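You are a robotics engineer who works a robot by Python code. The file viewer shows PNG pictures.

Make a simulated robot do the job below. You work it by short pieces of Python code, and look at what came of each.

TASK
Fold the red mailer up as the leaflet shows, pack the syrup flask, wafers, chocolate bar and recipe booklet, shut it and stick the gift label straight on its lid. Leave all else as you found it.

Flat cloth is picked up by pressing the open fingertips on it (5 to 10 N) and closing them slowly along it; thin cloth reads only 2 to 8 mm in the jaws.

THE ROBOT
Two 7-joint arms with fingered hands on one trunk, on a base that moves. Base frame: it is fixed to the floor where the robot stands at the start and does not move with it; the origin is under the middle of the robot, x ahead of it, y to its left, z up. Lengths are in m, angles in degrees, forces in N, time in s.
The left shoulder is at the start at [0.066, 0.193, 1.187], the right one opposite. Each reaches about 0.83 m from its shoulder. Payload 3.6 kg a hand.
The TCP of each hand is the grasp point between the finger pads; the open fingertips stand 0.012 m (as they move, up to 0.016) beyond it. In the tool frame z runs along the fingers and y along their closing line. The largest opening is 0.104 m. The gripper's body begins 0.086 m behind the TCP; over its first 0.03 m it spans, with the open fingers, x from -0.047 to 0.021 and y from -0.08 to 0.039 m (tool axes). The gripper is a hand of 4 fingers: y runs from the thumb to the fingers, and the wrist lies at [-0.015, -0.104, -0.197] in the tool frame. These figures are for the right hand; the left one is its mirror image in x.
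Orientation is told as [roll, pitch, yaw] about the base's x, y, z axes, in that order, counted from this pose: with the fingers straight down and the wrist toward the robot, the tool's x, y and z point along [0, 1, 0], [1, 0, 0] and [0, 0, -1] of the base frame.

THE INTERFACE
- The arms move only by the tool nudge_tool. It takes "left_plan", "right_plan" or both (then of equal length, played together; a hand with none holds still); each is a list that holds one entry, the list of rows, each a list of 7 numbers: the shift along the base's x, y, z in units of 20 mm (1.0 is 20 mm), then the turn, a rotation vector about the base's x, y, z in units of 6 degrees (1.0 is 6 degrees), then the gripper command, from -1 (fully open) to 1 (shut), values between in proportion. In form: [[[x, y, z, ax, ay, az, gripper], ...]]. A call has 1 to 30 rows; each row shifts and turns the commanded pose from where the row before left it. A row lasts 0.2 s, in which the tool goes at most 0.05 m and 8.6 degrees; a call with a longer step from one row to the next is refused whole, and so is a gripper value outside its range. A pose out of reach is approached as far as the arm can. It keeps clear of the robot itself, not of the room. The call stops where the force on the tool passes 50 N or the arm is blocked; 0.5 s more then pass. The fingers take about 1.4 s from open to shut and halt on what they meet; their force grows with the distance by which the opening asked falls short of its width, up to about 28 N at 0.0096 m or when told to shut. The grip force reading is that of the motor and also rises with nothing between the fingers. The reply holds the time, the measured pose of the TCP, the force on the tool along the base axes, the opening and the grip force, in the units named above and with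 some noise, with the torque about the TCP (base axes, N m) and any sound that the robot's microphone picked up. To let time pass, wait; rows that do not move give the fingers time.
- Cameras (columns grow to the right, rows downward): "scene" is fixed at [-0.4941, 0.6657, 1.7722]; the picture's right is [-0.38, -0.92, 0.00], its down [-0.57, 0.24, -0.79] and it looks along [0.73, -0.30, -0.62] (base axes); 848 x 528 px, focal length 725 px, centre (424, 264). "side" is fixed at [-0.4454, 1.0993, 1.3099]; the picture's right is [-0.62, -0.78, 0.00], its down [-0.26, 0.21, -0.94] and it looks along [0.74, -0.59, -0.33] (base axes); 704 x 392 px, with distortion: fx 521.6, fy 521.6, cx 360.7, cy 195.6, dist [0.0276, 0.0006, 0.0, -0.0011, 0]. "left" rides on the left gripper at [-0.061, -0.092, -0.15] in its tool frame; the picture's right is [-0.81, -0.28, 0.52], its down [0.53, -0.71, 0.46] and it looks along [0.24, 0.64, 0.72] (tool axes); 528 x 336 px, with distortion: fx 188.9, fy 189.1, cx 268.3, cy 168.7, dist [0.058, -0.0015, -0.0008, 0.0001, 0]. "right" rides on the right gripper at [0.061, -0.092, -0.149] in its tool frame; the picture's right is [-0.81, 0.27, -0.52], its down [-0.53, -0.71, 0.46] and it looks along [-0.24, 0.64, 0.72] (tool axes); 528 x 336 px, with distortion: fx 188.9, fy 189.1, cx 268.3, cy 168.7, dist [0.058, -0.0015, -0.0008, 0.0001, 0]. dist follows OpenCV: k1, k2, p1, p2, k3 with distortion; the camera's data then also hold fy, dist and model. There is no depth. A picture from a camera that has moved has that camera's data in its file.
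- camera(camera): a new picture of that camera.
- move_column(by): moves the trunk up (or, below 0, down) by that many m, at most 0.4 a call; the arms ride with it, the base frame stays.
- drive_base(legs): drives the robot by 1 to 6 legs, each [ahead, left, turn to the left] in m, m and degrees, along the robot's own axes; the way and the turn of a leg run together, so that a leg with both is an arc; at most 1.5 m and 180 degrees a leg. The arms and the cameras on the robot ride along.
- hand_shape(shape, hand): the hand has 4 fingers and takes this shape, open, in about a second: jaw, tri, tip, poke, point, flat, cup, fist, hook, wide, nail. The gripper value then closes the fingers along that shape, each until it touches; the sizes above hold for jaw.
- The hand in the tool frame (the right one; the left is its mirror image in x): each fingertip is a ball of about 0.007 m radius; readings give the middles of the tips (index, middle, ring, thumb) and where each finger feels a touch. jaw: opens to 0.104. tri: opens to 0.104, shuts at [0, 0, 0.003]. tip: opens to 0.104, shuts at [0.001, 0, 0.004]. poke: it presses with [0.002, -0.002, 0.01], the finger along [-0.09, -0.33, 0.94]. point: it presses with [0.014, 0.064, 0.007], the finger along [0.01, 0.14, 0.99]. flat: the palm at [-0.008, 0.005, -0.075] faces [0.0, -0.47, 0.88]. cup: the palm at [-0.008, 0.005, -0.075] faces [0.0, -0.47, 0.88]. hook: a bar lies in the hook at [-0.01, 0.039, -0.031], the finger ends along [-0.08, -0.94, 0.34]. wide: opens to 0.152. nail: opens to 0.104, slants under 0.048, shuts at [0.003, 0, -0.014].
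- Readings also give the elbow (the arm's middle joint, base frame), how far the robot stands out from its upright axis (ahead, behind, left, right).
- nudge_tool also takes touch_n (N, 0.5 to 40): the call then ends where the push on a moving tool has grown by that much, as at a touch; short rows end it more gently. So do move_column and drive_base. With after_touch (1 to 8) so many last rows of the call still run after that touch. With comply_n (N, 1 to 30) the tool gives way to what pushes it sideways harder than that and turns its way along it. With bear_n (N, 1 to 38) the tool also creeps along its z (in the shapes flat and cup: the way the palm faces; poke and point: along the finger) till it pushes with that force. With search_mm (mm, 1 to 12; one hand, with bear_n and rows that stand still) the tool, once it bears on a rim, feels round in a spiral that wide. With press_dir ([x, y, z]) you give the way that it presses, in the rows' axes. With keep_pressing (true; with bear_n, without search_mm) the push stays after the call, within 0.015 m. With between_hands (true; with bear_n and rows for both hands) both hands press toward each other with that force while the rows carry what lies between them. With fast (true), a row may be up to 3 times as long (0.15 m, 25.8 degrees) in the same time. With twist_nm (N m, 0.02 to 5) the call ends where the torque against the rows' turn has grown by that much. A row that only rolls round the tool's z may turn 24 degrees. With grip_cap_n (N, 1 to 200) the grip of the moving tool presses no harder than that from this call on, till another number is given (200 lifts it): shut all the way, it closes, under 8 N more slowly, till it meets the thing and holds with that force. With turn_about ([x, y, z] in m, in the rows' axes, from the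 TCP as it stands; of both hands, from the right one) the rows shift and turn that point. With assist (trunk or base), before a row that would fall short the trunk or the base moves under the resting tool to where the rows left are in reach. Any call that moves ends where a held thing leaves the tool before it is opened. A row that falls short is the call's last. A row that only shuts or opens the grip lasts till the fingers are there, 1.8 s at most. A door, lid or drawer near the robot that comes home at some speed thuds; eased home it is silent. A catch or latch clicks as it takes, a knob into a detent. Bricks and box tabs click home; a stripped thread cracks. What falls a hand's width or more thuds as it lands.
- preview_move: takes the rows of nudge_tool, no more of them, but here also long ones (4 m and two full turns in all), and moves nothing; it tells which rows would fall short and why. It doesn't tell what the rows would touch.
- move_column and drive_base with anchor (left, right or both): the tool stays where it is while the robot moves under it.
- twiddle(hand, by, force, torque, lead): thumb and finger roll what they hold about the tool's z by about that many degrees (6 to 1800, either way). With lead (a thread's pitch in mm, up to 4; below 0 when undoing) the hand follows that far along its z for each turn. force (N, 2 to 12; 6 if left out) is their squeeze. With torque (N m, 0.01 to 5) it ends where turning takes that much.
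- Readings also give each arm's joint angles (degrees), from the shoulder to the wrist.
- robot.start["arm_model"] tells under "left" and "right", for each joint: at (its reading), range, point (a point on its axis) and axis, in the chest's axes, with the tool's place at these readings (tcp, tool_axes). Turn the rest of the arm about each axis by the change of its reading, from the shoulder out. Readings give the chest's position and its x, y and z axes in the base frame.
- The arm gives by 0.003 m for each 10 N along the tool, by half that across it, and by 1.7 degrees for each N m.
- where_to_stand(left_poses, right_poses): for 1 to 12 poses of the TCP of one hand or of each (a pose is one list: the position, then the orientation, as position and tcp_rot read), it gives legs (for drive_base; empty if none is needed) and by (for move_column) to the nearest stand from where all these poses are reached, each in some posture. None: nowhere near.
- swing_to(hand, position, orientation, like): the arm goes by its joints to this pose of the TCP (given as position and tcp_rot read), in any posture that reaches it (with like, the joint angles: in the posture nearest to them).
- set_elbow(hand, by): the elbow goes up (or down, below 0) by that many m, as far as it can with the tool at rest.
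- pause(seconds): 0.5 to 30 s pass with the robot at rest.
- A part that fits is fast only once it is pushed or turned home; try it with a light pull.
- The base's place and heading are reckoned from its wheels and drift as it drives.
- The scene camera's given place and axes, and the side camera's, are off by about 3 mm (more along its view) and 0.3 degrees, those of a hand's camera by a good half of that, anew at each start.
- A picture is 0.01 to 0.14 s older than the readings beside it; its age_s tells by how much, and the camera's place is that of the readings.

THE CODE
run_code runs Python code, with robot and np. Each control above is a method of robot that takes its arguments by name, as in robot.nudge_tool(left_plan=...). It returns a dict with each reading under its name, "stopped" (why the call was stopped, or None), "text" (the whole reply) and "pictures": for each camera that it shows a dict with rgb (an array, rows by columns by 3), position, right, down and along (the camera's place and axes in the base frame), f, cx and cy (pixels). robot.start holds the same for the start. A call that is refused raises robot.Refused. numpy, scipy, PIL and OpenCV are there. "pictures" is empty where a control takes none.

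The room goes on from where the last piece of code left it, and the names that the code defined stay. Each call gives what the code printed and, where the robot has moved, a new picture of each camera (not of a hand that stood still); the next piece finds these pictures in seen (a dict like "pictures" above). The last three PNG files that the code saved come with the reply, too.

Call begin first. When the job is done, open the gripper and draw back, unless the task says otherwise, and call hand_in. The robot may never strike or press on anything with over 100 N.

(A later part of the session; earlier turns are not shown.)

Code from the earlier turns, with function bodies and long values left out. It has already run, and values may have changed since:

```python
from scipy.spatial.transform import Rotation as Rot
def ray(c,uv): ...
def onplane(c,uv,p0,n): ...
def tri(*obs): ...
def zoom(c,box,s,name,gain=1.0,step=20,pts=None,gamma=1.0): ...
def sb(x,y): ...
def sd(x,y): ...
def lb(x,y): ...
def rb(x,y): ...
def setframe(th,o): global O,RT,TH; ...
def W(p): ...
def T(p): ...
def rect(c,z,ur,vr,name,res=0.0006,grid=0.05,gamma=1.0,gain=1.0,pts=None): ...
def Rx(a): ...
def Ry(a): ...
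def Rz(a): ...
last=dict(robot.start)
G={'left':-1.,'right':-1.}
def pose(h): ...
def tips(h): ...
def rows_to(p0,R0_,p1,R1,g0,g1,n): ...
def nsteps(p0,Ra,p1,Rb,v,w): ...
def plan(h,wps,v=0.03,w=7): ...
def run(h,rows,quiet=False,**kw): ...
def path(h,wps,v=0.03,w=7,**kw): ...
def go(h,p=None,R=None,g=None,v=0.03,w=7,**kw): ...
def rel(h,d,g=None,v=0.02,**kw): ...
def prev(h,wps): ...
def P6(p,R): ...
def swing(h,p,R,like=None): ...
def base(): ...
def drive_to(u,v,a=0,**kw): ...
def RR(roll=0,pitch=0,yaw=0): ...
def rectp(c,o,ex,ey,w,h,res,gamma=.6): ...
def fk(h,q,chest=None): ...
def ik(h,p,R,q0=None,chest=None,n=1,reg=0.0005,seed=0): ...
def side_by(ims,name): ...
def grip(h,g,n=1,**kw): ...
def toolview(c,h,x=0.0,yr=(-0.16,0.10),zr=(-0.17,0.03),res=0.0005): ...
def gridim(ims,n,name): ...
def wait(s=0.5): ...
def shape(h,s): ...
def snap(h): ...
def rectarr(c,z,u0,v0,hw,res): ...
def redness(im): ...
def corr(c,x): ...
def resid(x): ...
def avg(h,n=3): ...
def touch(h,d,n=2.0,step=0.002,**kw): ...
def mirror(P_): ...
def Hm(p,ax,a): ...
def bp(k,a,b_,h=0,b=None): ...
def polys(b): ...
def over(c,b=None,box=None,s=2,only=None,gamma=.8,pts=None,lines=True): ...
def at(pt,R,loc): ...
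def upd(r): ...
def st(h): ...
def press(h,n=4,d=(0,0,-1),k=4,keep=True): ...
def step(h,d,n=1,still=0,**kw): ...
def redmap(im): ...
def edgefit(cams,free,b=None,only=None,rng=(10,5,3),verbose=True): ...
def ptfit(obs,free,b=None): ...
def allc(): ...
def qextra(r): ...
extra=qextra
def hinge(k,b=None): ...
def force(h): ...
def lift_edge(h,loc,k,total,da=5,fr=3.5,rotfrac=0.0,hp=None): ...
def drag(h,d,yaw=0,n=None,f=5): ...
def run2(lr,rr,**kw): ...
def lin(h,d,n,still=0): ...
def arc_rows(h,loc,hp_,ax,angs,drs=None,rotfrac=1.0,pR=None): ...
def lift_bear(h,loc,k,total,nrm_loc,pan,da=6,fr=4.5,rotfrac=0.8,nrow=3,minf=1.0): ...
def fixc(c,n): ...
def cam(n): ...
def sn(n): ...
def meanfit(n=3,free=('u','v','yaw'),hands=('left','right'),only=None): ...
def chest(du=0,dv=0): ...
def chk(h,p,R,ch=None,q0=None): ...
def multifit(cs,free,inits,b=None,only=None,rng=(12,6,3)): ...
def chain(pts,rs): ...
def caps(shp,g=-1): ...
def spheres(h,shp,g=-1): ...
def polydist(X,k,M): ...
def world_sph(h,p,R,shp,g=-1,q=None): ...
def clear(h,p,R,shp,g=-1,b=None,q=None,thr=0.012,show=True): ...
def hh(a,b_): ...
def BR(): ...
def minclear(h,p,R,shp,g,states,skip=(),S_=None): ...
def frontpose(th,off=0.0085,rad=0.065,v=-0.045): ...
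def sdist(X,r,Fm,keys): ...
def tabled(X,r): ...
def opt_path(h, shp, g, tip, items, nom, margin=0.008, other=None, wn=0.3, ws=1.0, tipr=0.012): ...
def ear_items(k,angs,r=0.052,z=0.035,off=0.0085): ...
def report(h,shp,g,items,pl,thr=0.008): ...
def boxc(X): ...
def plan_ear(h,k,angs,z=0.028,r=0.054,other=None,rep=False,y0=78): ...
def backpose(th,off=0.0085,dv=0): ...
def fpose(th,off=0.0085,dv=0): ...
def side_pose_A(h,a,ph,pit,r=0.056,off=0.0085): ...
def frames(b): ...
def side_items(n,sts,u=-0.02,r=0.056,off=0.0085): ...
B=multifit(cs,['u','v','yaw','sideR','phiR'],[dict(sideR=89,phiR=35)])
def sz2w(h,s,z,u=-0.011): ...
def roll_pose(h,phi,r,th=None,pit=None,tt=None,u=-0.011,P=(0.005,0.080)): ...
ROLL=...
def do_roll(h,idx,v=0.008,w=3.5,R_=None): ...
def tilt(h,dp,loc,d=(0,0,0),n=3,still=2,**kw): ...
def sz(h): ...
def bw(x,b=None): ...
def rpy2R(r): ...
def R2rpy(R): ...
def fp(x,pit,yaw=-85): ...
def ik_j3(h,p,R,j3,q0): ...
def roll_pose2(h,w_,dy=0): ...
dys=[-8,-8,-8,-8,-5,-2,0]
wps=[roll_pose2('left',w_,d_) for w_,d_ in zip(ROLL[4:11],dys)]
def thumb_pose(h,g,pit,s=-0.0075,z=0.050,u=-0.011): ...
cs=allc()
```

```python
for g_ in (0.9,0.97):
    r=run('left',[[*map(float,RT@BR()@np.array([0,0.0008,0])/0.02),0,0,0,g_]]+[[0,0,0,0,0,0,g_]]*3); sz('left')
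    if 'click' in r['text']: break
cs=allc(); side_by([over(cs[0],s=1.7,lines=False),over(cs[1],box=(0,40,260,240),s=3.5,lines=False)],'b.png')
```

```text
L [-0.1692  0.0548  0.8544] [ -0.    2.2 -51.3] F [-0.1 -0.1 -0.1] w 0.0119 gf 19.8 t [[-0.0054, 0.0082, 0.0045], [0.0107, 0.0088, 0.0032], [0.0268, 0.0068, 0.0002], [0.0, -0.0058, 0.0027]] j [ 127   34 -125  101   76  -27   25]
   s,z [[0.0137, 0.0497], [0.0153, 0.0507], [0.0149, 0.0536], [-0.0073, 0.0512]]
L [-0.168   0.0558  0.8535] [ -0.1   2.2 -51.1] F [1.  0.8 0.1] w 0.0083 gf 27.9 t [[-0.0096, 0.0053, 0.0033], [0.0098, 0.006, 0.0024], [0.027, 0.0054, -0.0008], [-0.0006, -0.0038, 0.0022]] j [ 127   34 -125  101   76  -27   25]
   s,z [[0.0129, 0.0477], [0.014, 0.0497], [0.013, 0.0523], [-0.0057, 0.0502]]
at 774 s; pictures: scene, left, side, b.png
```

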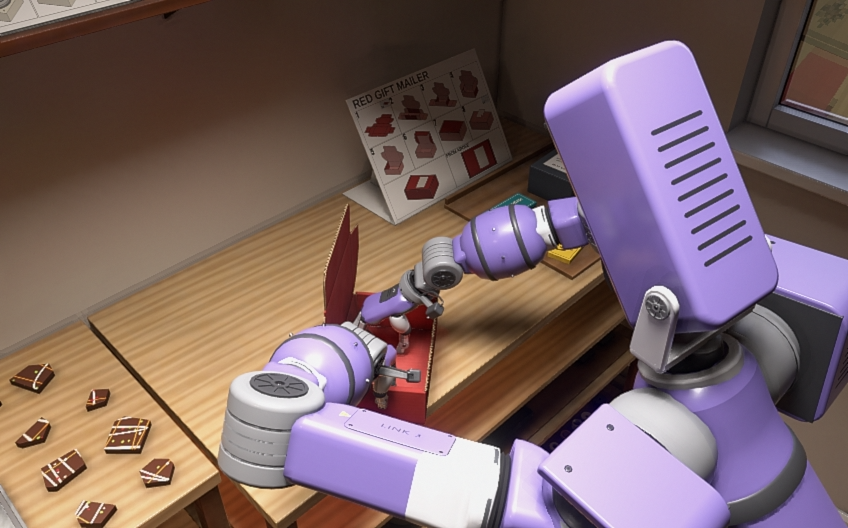

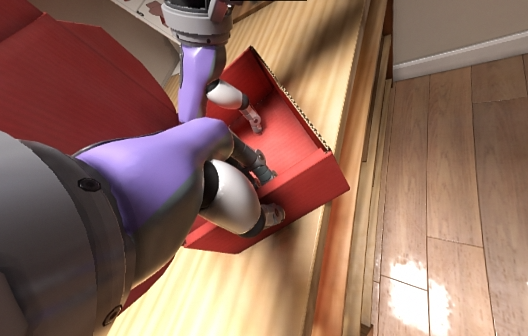

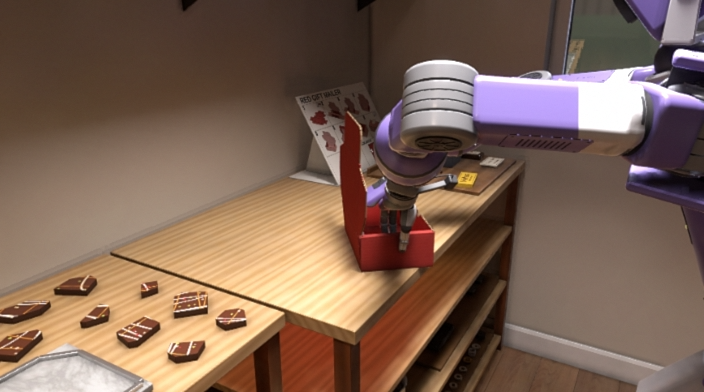

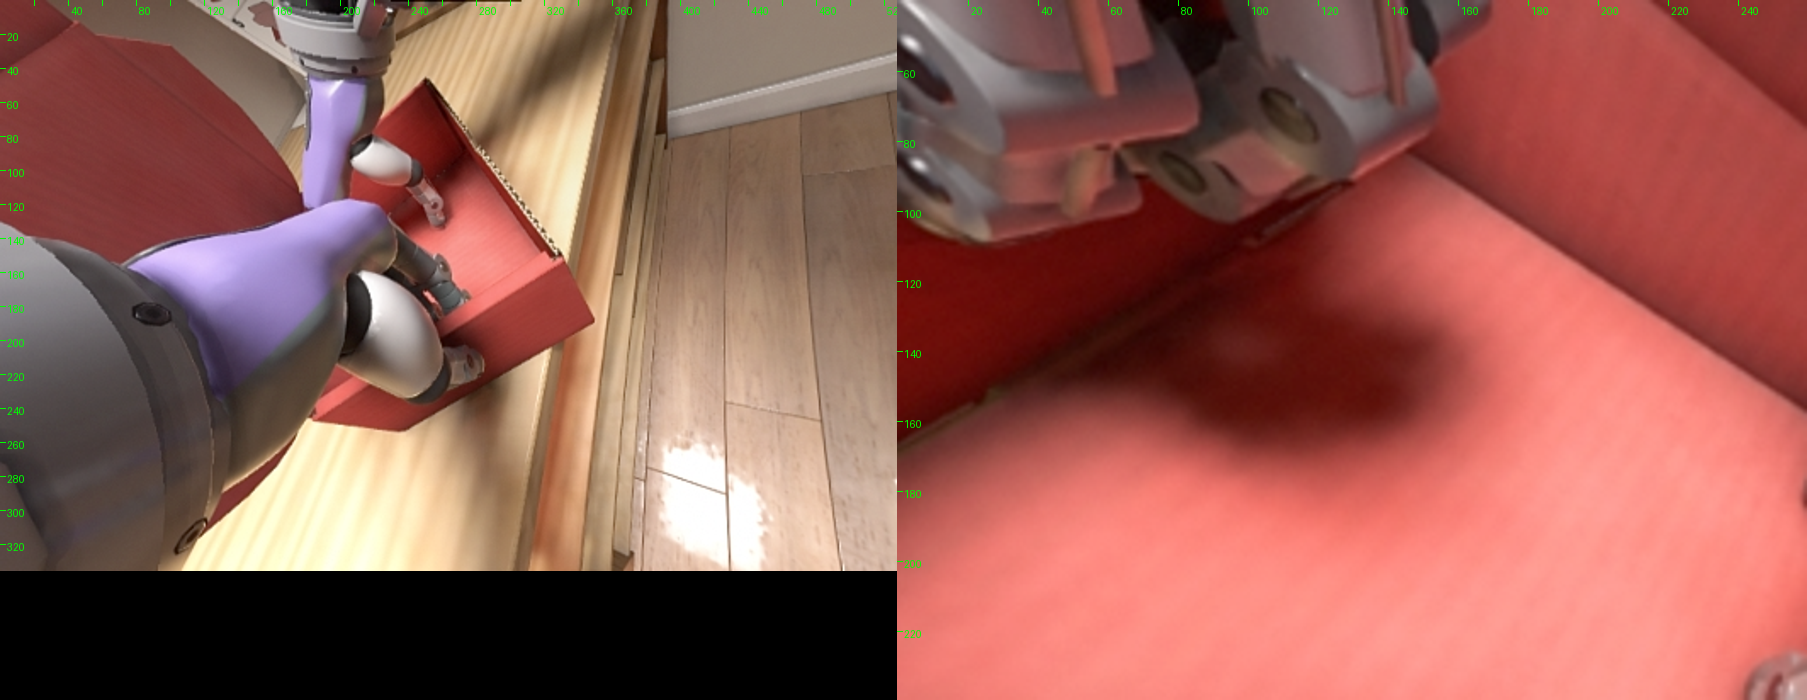

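```python
for k_ in range(4):
    r=tilt('left',4,(0,-0.005,0),np.array([0,0,-0.0007])); sz('left')
    if 'click' in r['text'] or np.linalg.norm(force('left'))>10: break
cs=allc(); side_by([over(cs[0],s=1.7,lines=False),over(cs[1],box=(0,40,260,240),s=3.5,lines=False)],'b.png')
```

```text
L [-0.1688  0.055   0.8548] [ -0.2   5.7 -51.4] F [ 1.2 -0.2  0.4] w 0.0091 gf 28.0 t [[-0.0022, 0.0053, 0.0026], [0.0104, 0.0061, 0.0015], [0.0275, 0.0044, -0.0013], [-0.0001, -0.0037, 0.0016]] j [ 128   32 -125   99   82  -30   22]
   s,z [[0.0123, 0.0498], [0.012, 0.0502], [0.0132, 0.0529], [-0.0055, 0.052]]
L [-0.167   0.0549  0.8527] [ -0.2   9.7 -50.9] F [ 1.6 -1.4  0.9] w 0.0067 gf 28.3 t [[-0.0111, 0.0056, 0.0041], [0.0101, 0.0046, 0.0034], [0.027, 0.0038, -0.0003], [-0.0008, -0.0045, 0.002]] j [ 128   29 -124   96   87  -34   18]
   s,z [[0.0121, 0.0476], [0.0129, 0.0475], [0.0126, 0.0514], [-0.0052, 0.0494]]
L [-0.1682  0.0535  0.8541] [ -0.2  13.5 -51.2] F [ 0.4 -0.8  3.7] w 0.0082 gf 27.8 t [[-0.0074, 0.0061, 0.0032], [0.0121, 0.006, 0.0041], [0.0266, 0.0053, 0.0], [0.0004, -0.0046, 0.0003]] j [ 128   27 -124   94   91  -38   15]
   s,z [[0.0129, 0.0487], [0.0134, 0.0485], [0.014, 0.0509], [-0.0047, 0.0524]]
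L [-0.1682  0.0531  0.8538] [  0.1  17.1 -51.4] F [-0.8 -0.5  5.6] w 0.0083 gf 27.3 t [[-0.0053, 0.0059, 0.0037], [0.0111, 0.0056, 0.006], [0.0261, 0.005, 0.0004], [0.0005, -0.0054, 0.0012]] j [ 127   24 -123   90   95  -42   12]
   s,z [[0.0132, 0.0458], [0.0135, 0.0477], [0.0135, 0.0511], [-0.0047, 0.0521]]
at 779 s; pictures: scene, left, side, b.png
```

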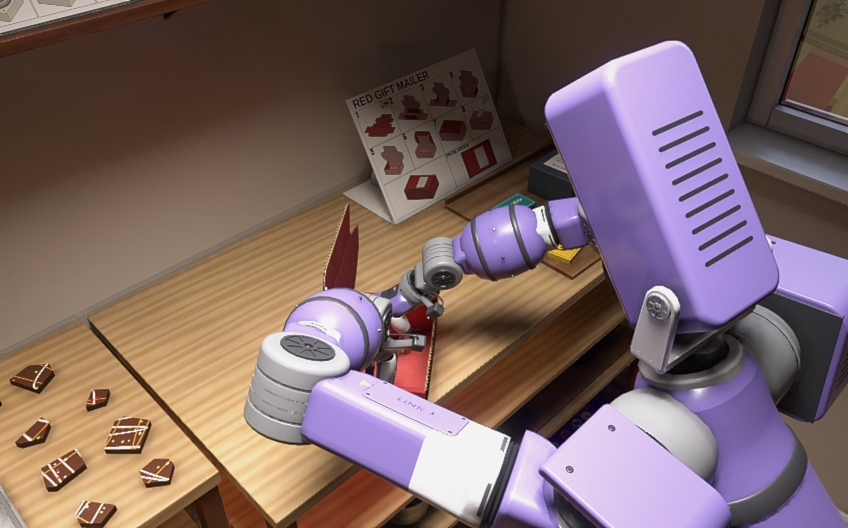

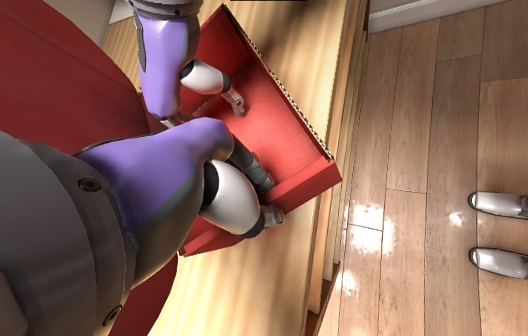

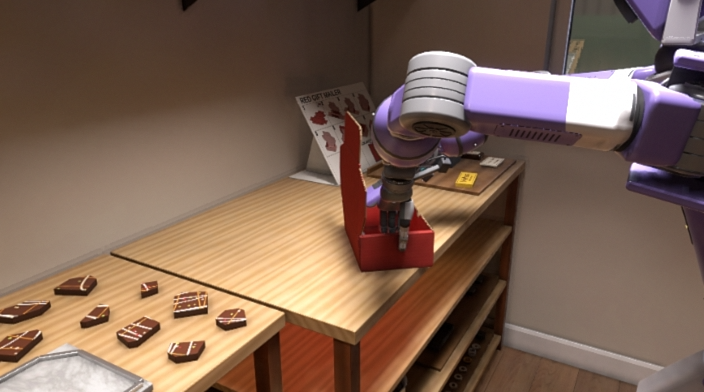

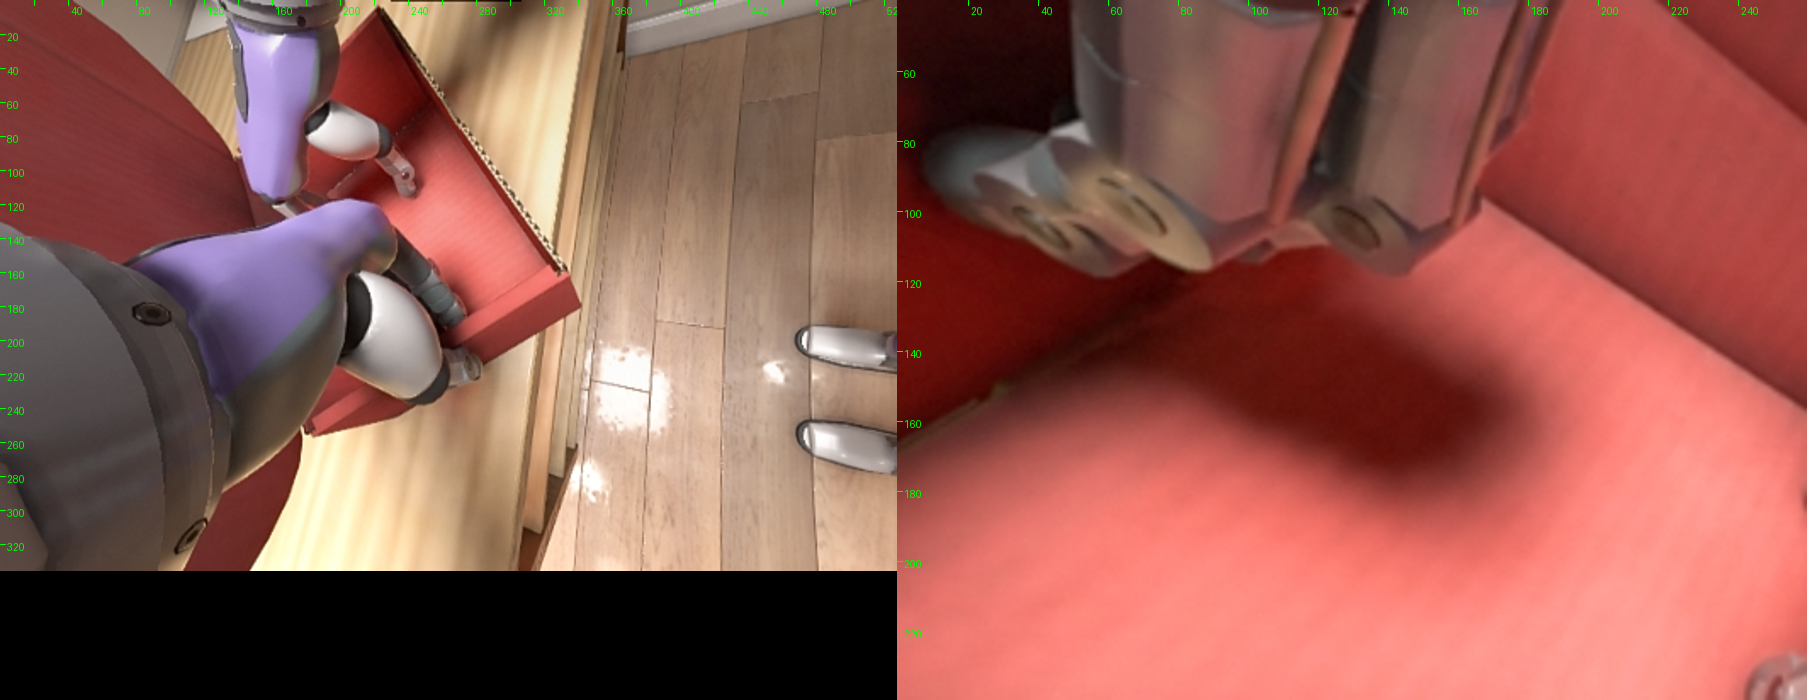

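```python
for g_ in (0.91,0.85,0.79):
    r=grip('left',g_,4); sz('left')
    if 'click' in r['text']: break
cs=allc(); side_by([over(cs[0],s=1.7,lines=False),over(cs[1],box=(0,40,260,240),s=3.5,lines=False)],'b.png')
```

```text
>> heard: click, click
L [-0.1669  0.0533  0.8547] [  0.1  16.5 -51.4] F [-1.1  0.9  2.2] w 0.0095 gf 12.3 t [[-0.0055, 0.0064, 0.0041], [0.0111, 0.0046, 0.004], [0.0269, 0.0045, 0.0017], [0.0004, -0.0046, 0.0015]] j [ 127   25 -123   91   94  -41   13]
   s,z [[0.0141, 0.0477], [0.0148, 0.0487], [0.015, 0.0511], [-0.0051, 0.0531]]
at 781 s; pictures: scene, side, b.png
```

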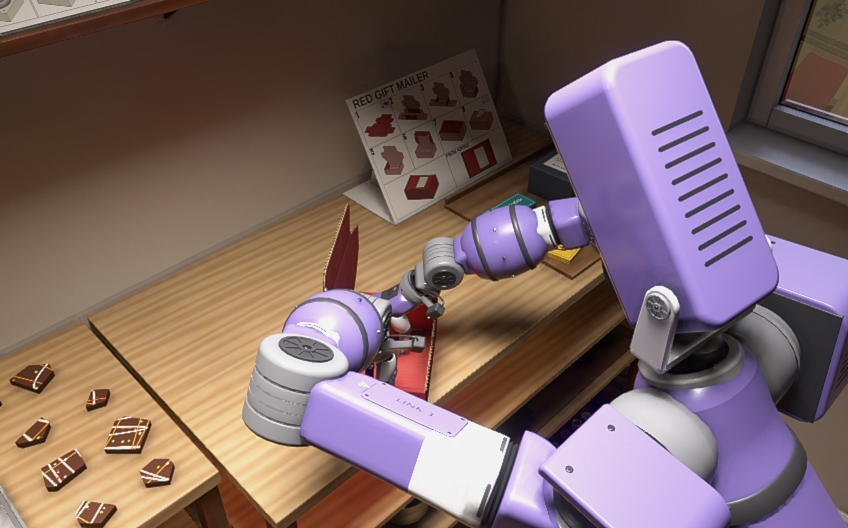

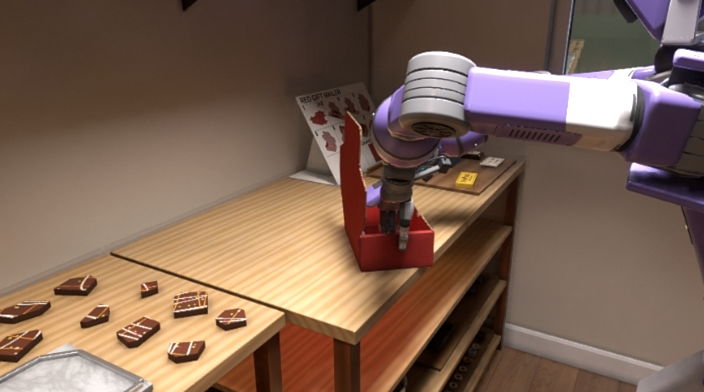

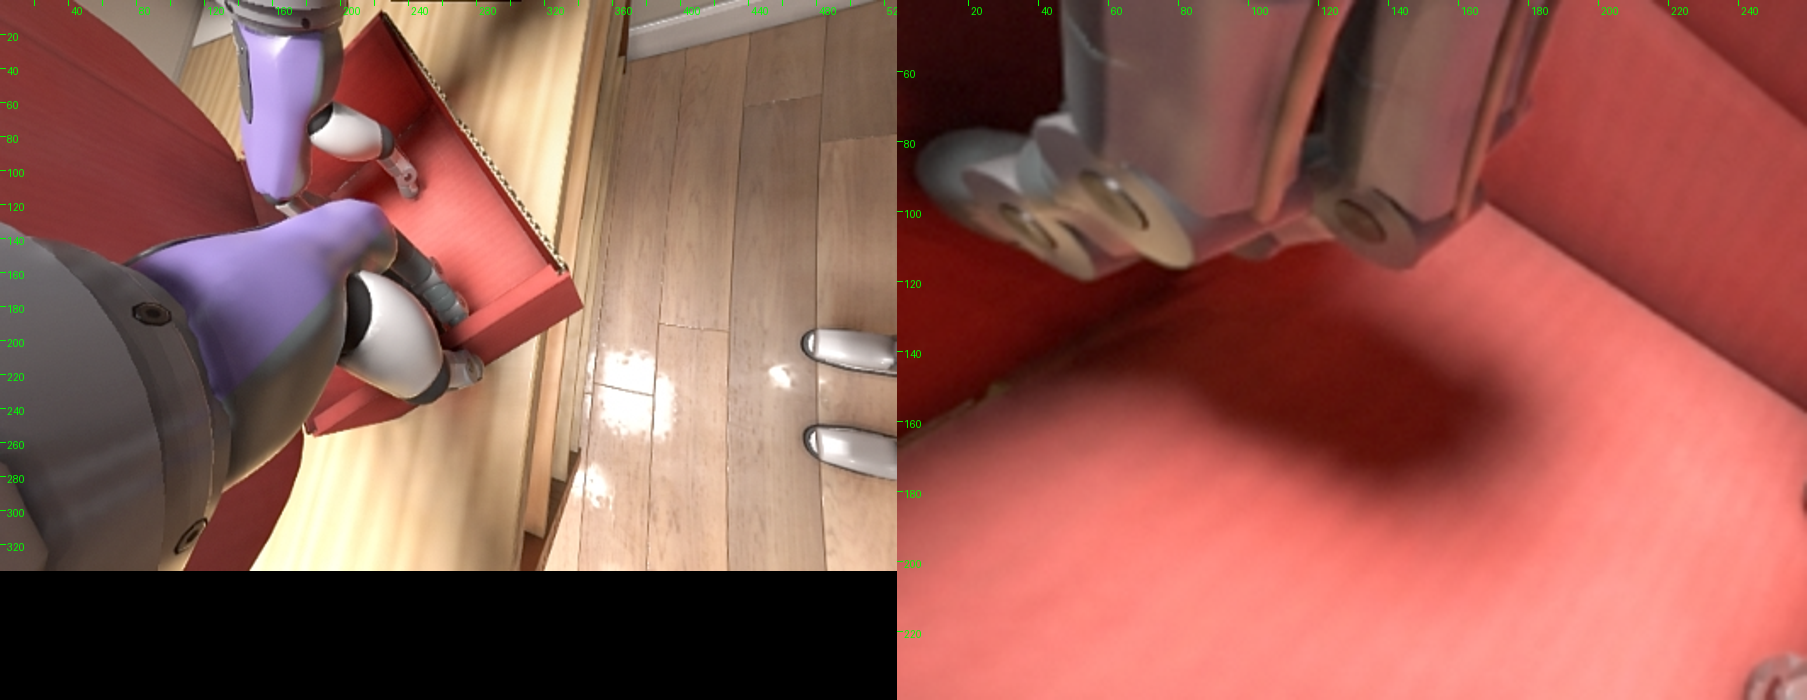

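```python
grip('left',0.8,3); grip('left',0.6,2); grip('left',0.35,2); sz('left')
p_,R_=pose('left')
go('left',p_+np.array([0,0,0.07])+BR()@np.array([0,0.002,0]),BR()@RR(0,10,-90),v=0.012,w=3)
B.update(sideL=90,phiL=180,efL=90,ebL=90)
cs=allc(); side_by([over(cs[0],s=1.7,lines=False),over(cs[1],s=1.7,lines=False)],'b.png')
over(cs[1],box=(0,40,260,240),s=4,lines=False,gamma=.5).save('a.png')
```

```text
>> heard: click, click
L [-0.1668  0.0528  0.8543] [ -0.   16.6 -51.5] F [-0.4  0.5  1. ] w 0.01 gf 0.1 t [[-0.0062, 0.0054, 0.0051], [0.0109, 0.0049, 0.0035], None, [-0.0003, -0.006, 0.0006]] j [ 127   25 -123   91   94  -42   13]
L [-0.1665  0.0544  0.8535] [ -0.1  16.7 -51.4] F [ 0.1 -0.3 -0.4] w 0.0193 gf 0.1 t  j [ 127   25 -123   91   94  -42   13]
L [-0.1666  0.0546  0.8536] [ -0.1  16.6 -51.4] F [ 0.2 -0.1  0. ] w 0.0326 gf 0.0 t  j [ 127   25 -123   91   94  -42   13]
   s,z [[0.0263, 0.0419], [0.0258, 0.0411], [0.0269, 0.0439], [-0.0205, 0.0563]]
L [-0.1703  0.0577  0.9209] [  0.1  11.2 -51. ] F [-0.1  0.6  0.5] w 0.0326 gf 0.0 t  j [ 134   31 -120   99   94  -42   15]
at 786 s; pictures: scene, left, side, b.png, a.png
```

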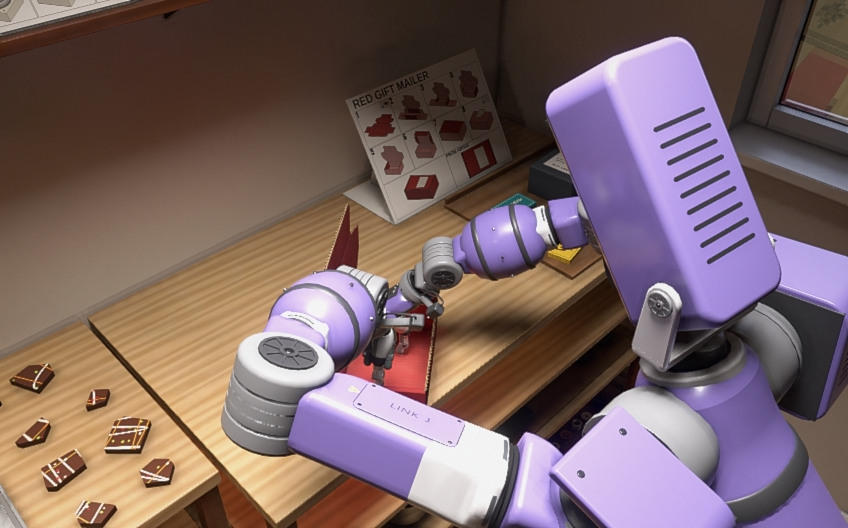

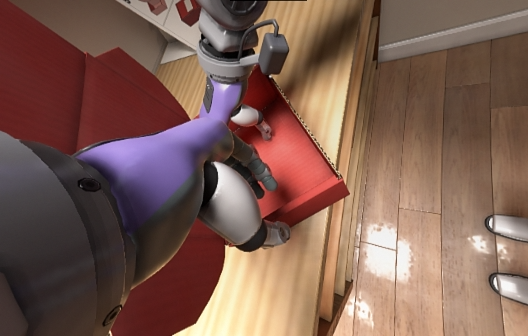

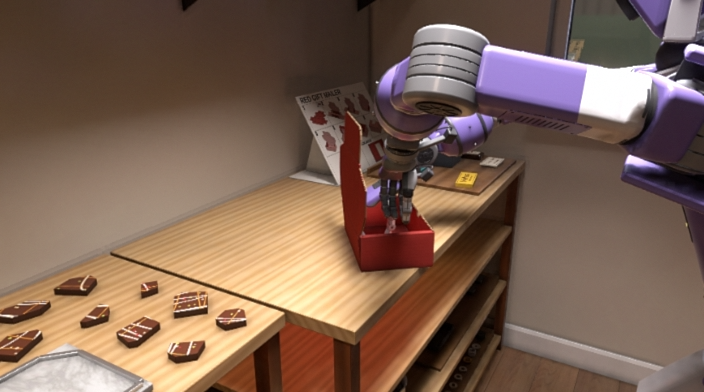

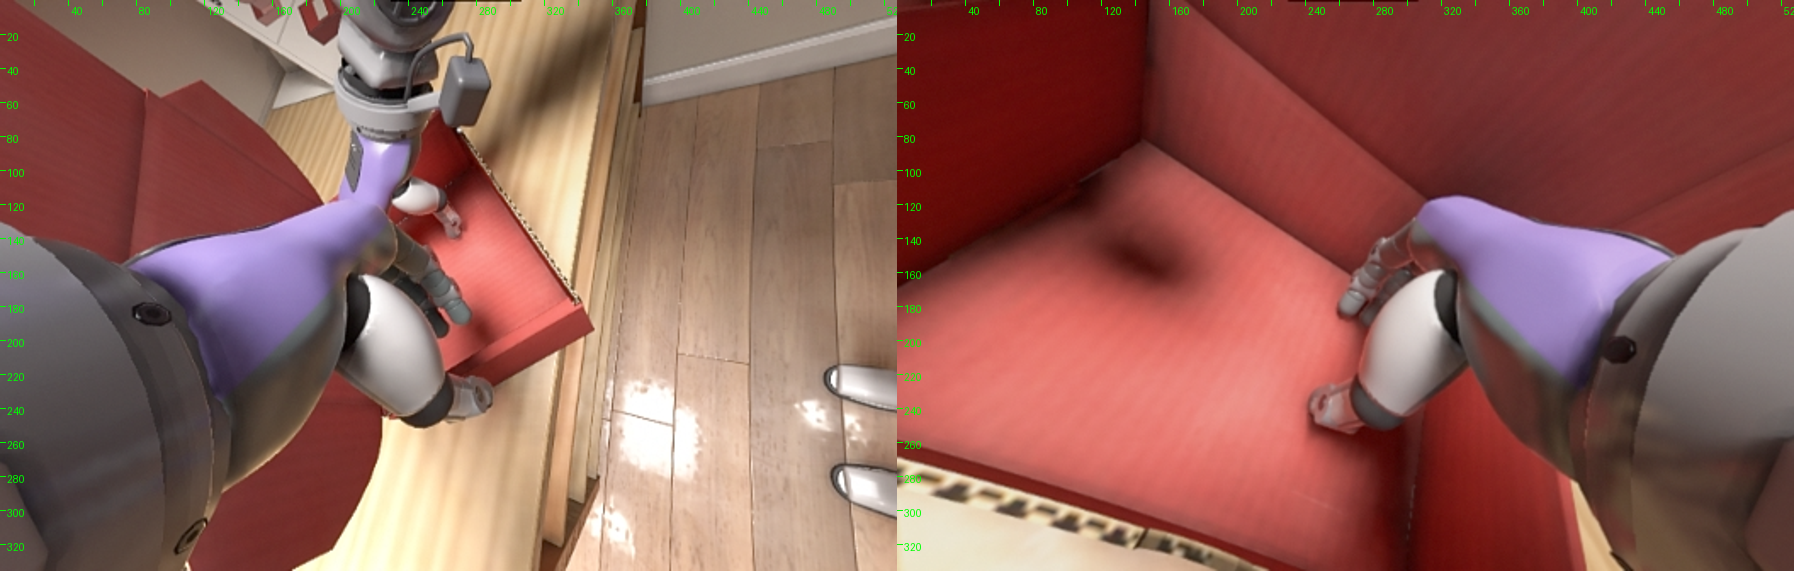

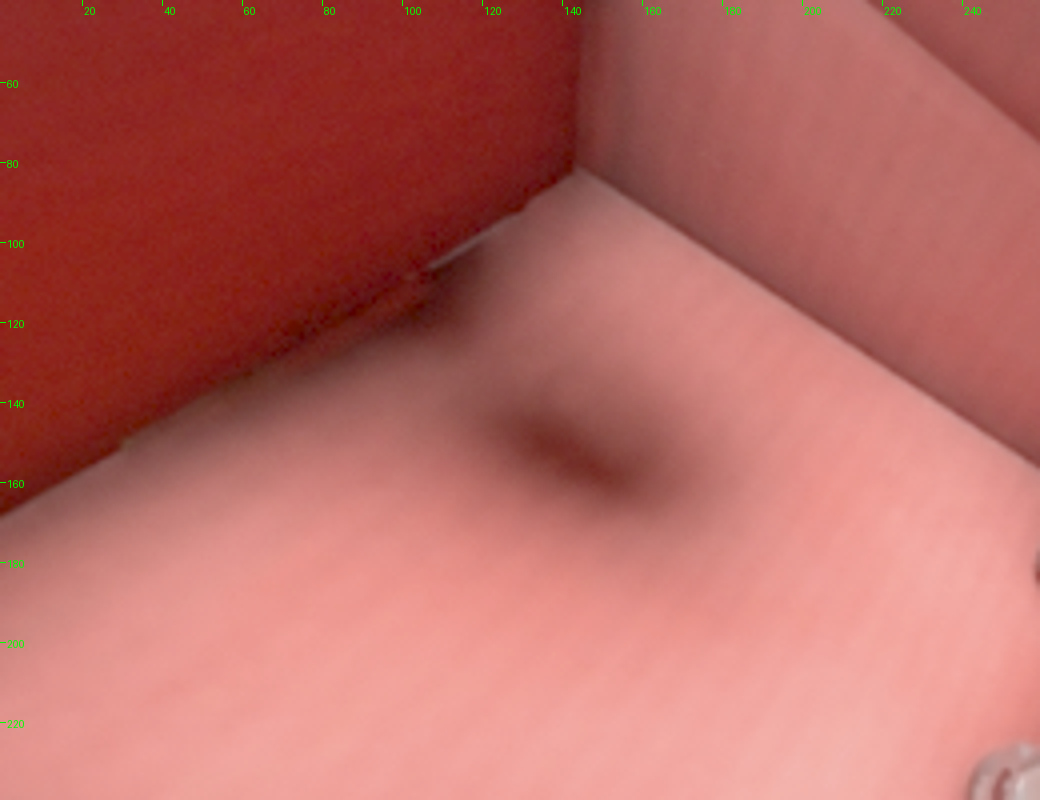

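```python
path('left',[([-0.21,0.12,0.97],RR(0,5,-45)),([-0.24,0.22,1.0],RR(0,0,-30))],v=0.02,w=5)
step('right',[0,0,0.006],3,1)
p_,R_=pose('right')
path('right',[(p_+BR()@np.array([-0.014,0,0.004]),R_),(p_+BR()@np.array([-0.022,0,0.10]),R_),(p_+BR()@np.array([-0.09,0.0,0.15]),R_)],v=0.015)
cs=allc()
b=edgefit(cs,['u','v','yaw','front','back','lid','tuck','dustL','dustR'])
side_by([over(cs[2],b,box=(260,180,520,460),s=2.8),over(cs[3],b,box=(280,90,500,320),s=3.3)],'a.png')
side_by([over(cs[0],b,s=1.7),over(cs[1],b,s=1.7)],'b.png')
```

```text
L [-0.2411  0.2188  1.    ] [ -0.3   0.1 -30.1] F [ 1.3  0.6 -0.7] w 0.0326 gf 0.0 t  j [ 145   75 -116  128   81  -52   27]
R [-0.0492 -0.0516  0.8151] [ 0.  -0.4 38.7] F [ 0.8 -0.4  1. ] w 0.0473 gf 0.1 t [None, None, None, [0.004, -0.0353, 0.0119]] j [ 110   25 -110   69   84  -30   12]
R [-0.1203 -0.1073  0.9628] [ 0.  -0.4 38.7] F [0.3 0.5 0.2] w 0.0467 gf 0.1 t  j [ 127   46 -108  100   82  -42   21]
fit {'u': -0.0883, 'v': -0.028, 'yaw': 39.7, 'front': 87.7, 'back': 85.6, 'lid': 6.5, 'tuck': 2.8, 'dustL': 1.5, 'dustR': 1.6} n [320, 200, 272, 377] med 0.78
at 793 s; pictures: scene, right, left, side, a.png, b.png
```

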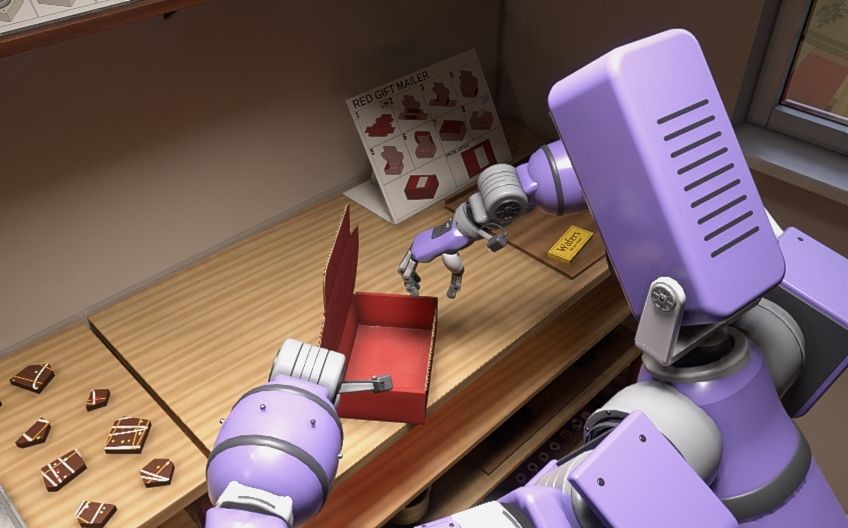

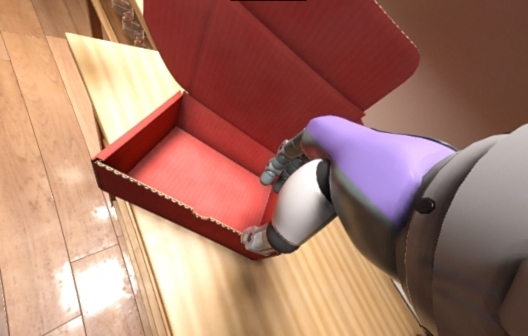

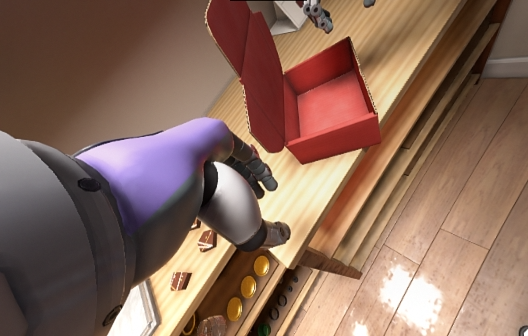

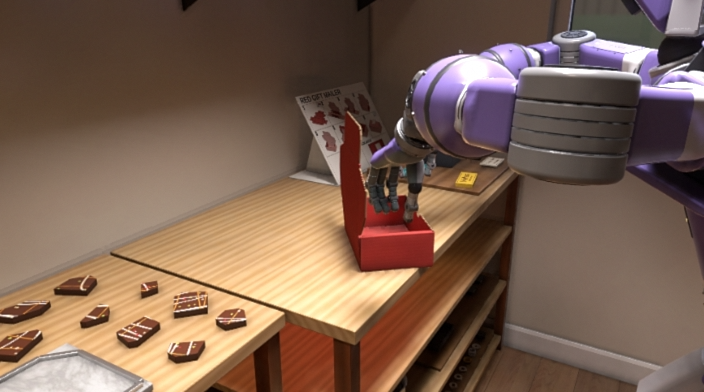

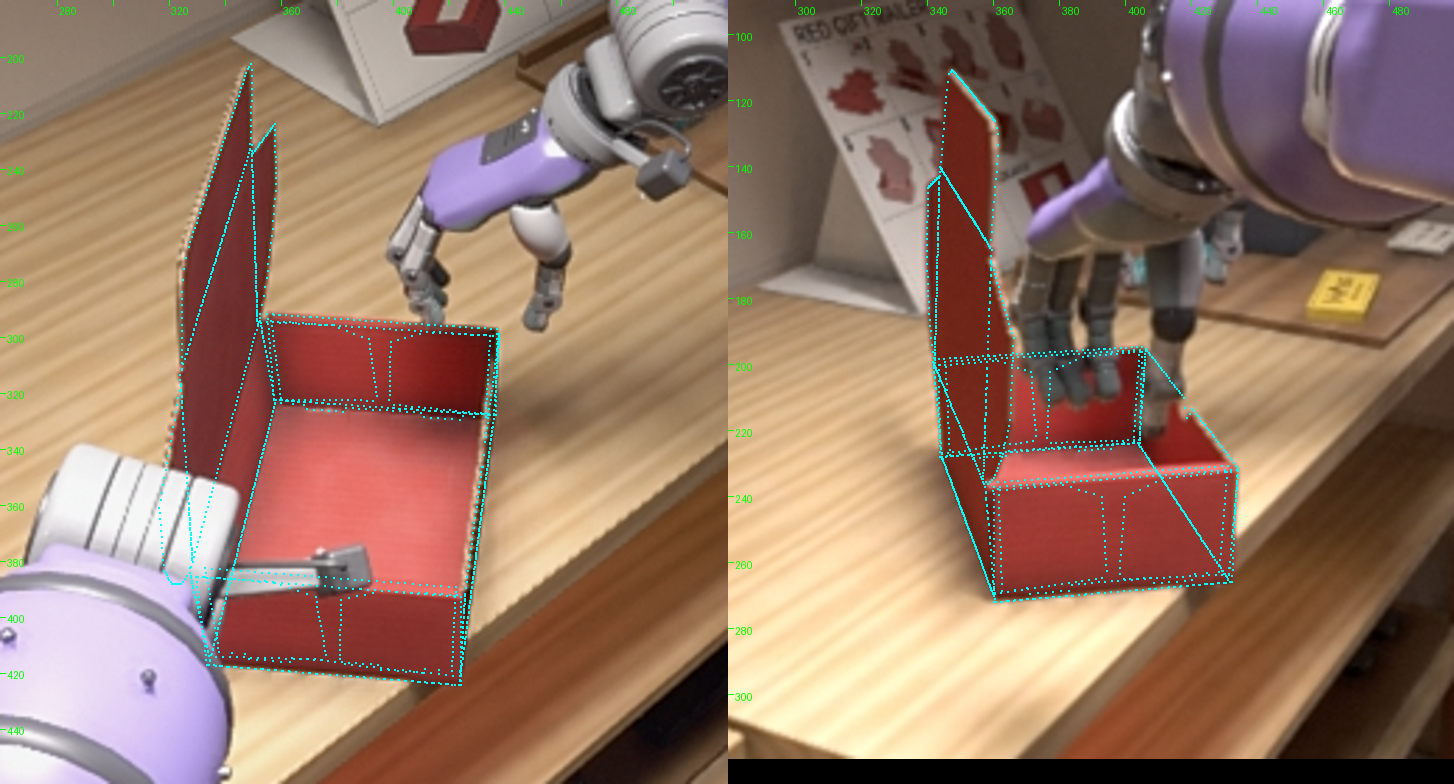

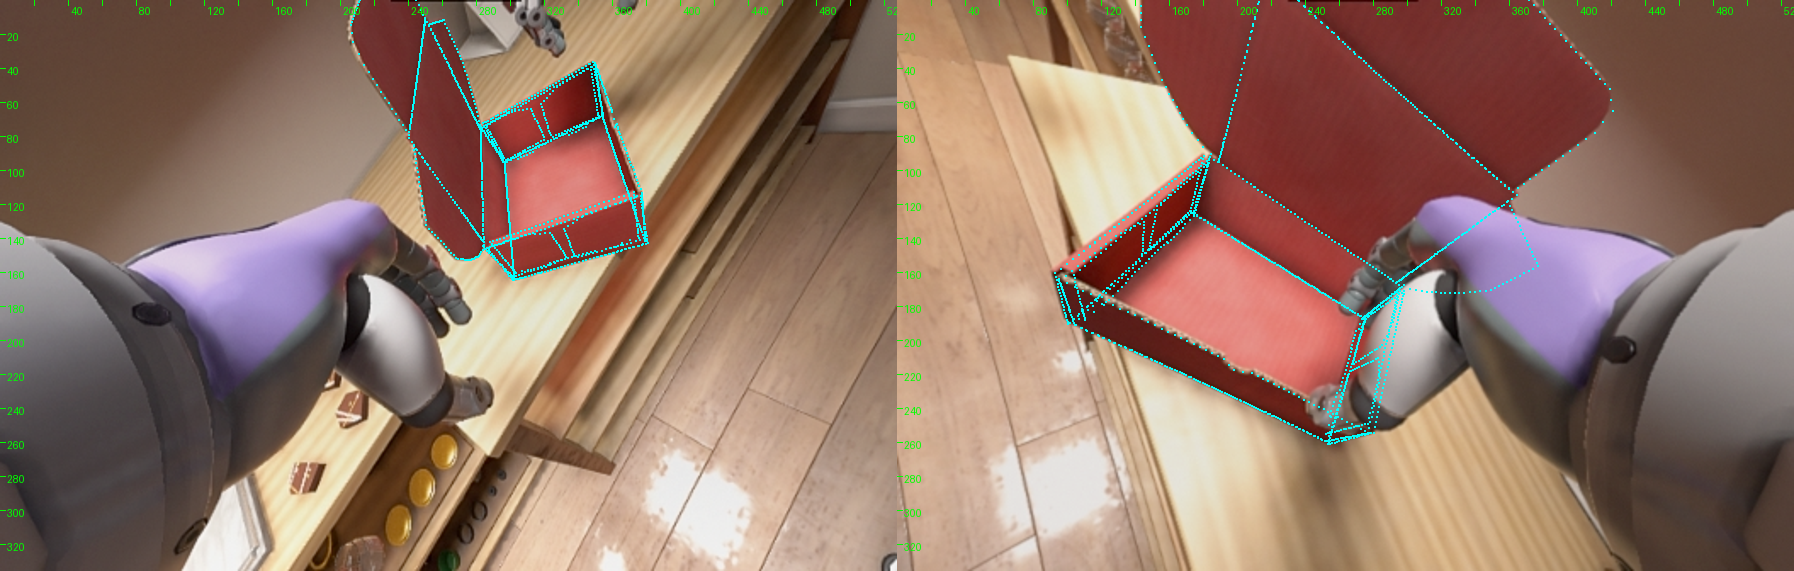

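```python
B.update(b); B['yaw']=39.3
loc=np.array([-0.0785,-0.032,0.056])
path('right',[(bw(loc+[0,0,0.06]),BR()@RR(),0.4),(bw(loc),BR()@RR())],v=0.015)
grip('right',0.8,1,grip_cap_n=12); grip('right',1,3,grip_cap_n=12)
p_,R_=pose('right'); loc2=boxc(p_); print(loc2)
Bs=[dict(B,u=B['u']+t*(-0.068-B['u']),v=B['v']+t*(-0.16-B['v']),yaw=B['yaw']+t*(2.0-B['yaw'])) for t in np.linspace(0,1,8)]
path('right',[(bw(loc2,bb),Rz(bb['yaw'])@RR()) for bb in Bs[1:]],v=0.008,w=3)
B.update(Bs[-1])
grip('right',0.5,2,grip_cap_n=200)
rel('right',[-0.0,0,0.08],v=0.015); rel('right',[-0.06,-0.05,0.05])
cs=allc()
b=edgefit(cs,['u','v','yaw','front','back','lid','tuck','dustL','dustR'])
side_by([over(cs[0],b,s=1.7),over(cs[1],b,s=1.7)],'b.png')
```

```text
R [-0.1291 -0.1038  0.8583] [-0.1  0.2 39.2] F [-0.  -0.3 -0.4] w 0.0308 gf 0.0 t  j [ 116   43 -112   97   69  -33   28]
R [-0.1293 -0.1039  0.8584] [-0.1  0.2 39.2] F [-0.   0.2  0.2] w 0.0086 gf 0.1 t  j [ 116   43 -112   97   68  -33   28]
R [-0.1292 -0.1036  0.858 ] [-0.2  0.1 39.3] F [0.2 0.3 0.2] w 0.0006 gf 11.4 t [[0.0067, 0.0006, 0.0038], [-0.0107, 0.0012, 0.0027], [-0.0284, 0.0, 0.0009], [-0.0002, -0.0011, 0.0017]] j [ 116   43 -112   97   68  -33   28]
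[-0.0795 -0.0326  0.0565]
R [-0.1472 -0.195   0.8582] [ 0.1 -0.1  2.1] F [-0.8  0.2  1.2] w 0.0005 gf 11.7 t [[0.0071, 0.0009, 0.0043], [-0.0109, -0.0004, 0.003], [-0.0274, -0.0004, 0.0002], [0.0004, -0.0022, 0.0027]] j [ 112   55 -108  109   42  -54   74]
R [-0.1473 -0.1947  0.8582] [ 0.1 -0.1  2.1] F [-0.   0.1  0.2] w 0.0253 gf 0.0 t  j [ 112   55 -108  109   42  -54   74]
R [-0.1462 -0.1949  0.9378] [ 0.1 -0.1  2.1] F [-0.4  0.1  0.8] w 0.0253 gf 0.0 t  j [ 122   57 -104  114   54  -60   67]
R [-0.2065 -0.2435  0.9875] [ 0.2 -0.2  2.1] F [-0.3  0.4  0.4] w 0.0253 gf 0.0 t  j [ 127   73 -101  127   60  -66   59]
fit {'u': -0.0705, 'v': -0.1621, 'yaw': 0.2, 'front': 85.3, 'back': 85.4, 'lid': 6.6, 'tuck': 2.6, 'dustL': 1.7, 'dustR': 2.4} n [241, 264, 381, 371] med 0.52
at 806 s; pictures: scene, right, side, b.png
```

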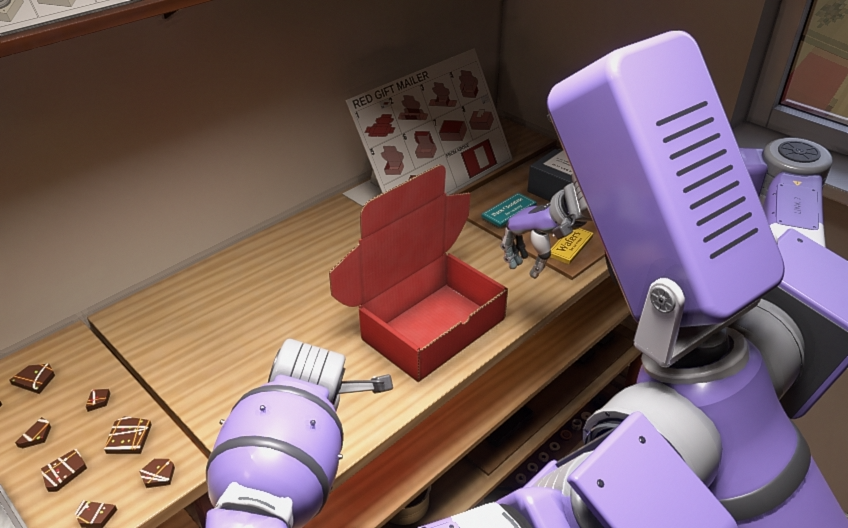

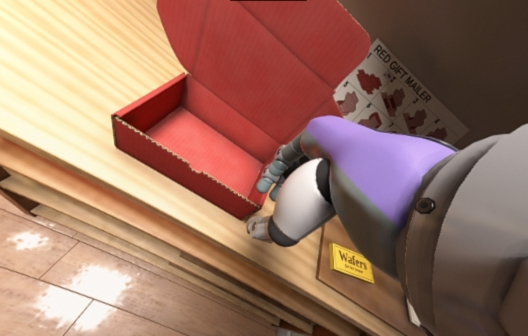

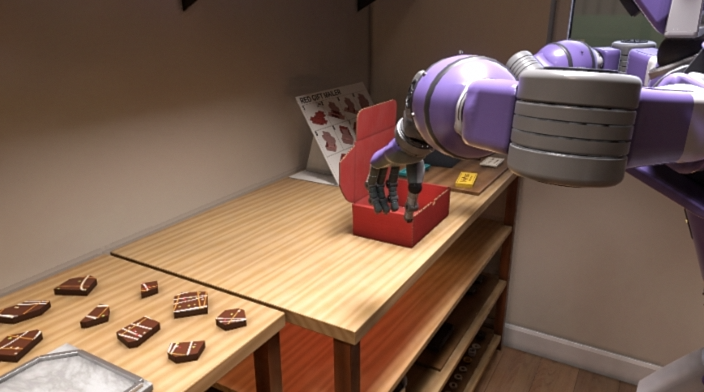

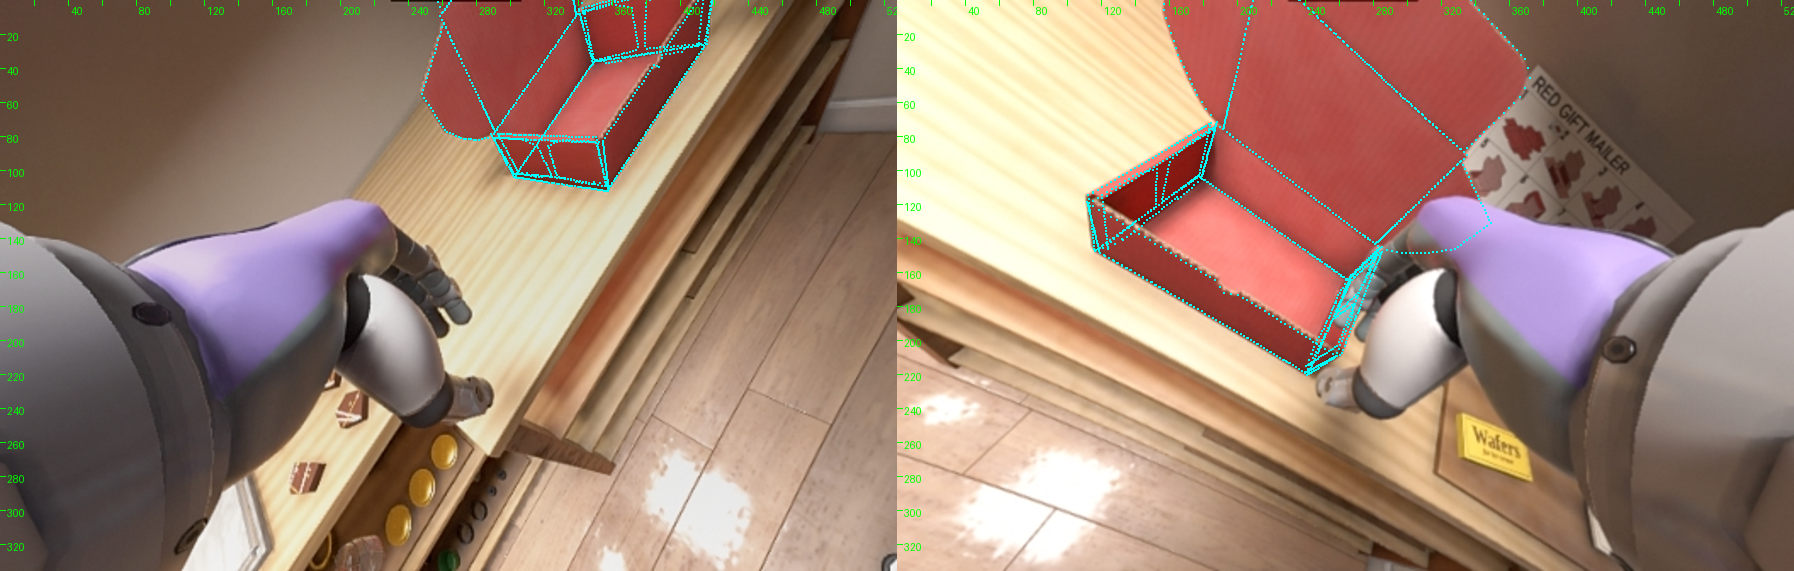

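```python
B.update(b)
print(T([0,0,0]),base(),T(last['right_elbow']),T(last['left_elbow']),last['stands out'])
for nm,P_ in dict(waf=[(0.547,-0.062),(0.611,-0.161),(0.569,-0.189),(0.504,-0.089)],choc=[(0.726,0.009),(0.769,-0.111),(0.716,-0.131),(0.670,-0.014)],lab=[(0.780,-0.178),(0.711,-0.211),(0.761,-0.313),(0.833,-0.282)]).items():
    print(nm,np.array([T([*x_,0])[:2] for x_ in P_]).round(3).tolist())
r=upd(robot.set_elbow(hand='right',by=-0.2)); extra(r); st('right')
r=upd(robot.set_elbow(hand='left',by=-0.2)); extra(r); st('left')
print(T(last['right_elbow']),T(last['left_elbow']),last['stands out'])
```

```text
[-0.5778 -0.2306  0.    ] (array([-0.6918, -0.    ]), np.float64(0.14663973953181397)) [-0.5069 -0.4782  1.1955] [-0.5251  0.4906  1.221 ] [0.541, 0.26, 0.556, 0.551]
waf [[-0.093, -0.492], [-0.071, -0.607], [-0.12, -0.618], [-0.143, -0.501]]
choc [[0.099, -0.493], [0.095, -0.62], [0.038, -0.619], [0.039, -0.493]]
lab [[0.08, -0.686], [0.004, -0.691], [0.012, -0.804], [0.09, -0.802]]
R [-0.2063 -0.2441  0.9875] [ 0.3 -0.1  2. ] F [ 0.4 -0.5  0.3] w 0.0253 gf 0.0 t  j [  57   46  -12  127   45 -101   33]
L [-0.2391  0.219   0.9991] [ -0.2  -0.1 -30.1] F [0.  0.5 0.2] w 0.0326 gf 0.1 t  j [ 57  49 -10 128  64 -94  13]
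[-0.4871 -0.4098  1.0039] [-0.4936  0.4312  1.0139] [0.541, 0.26, 0.504, 0.491]
at 811 s; pictures: scene, side
```

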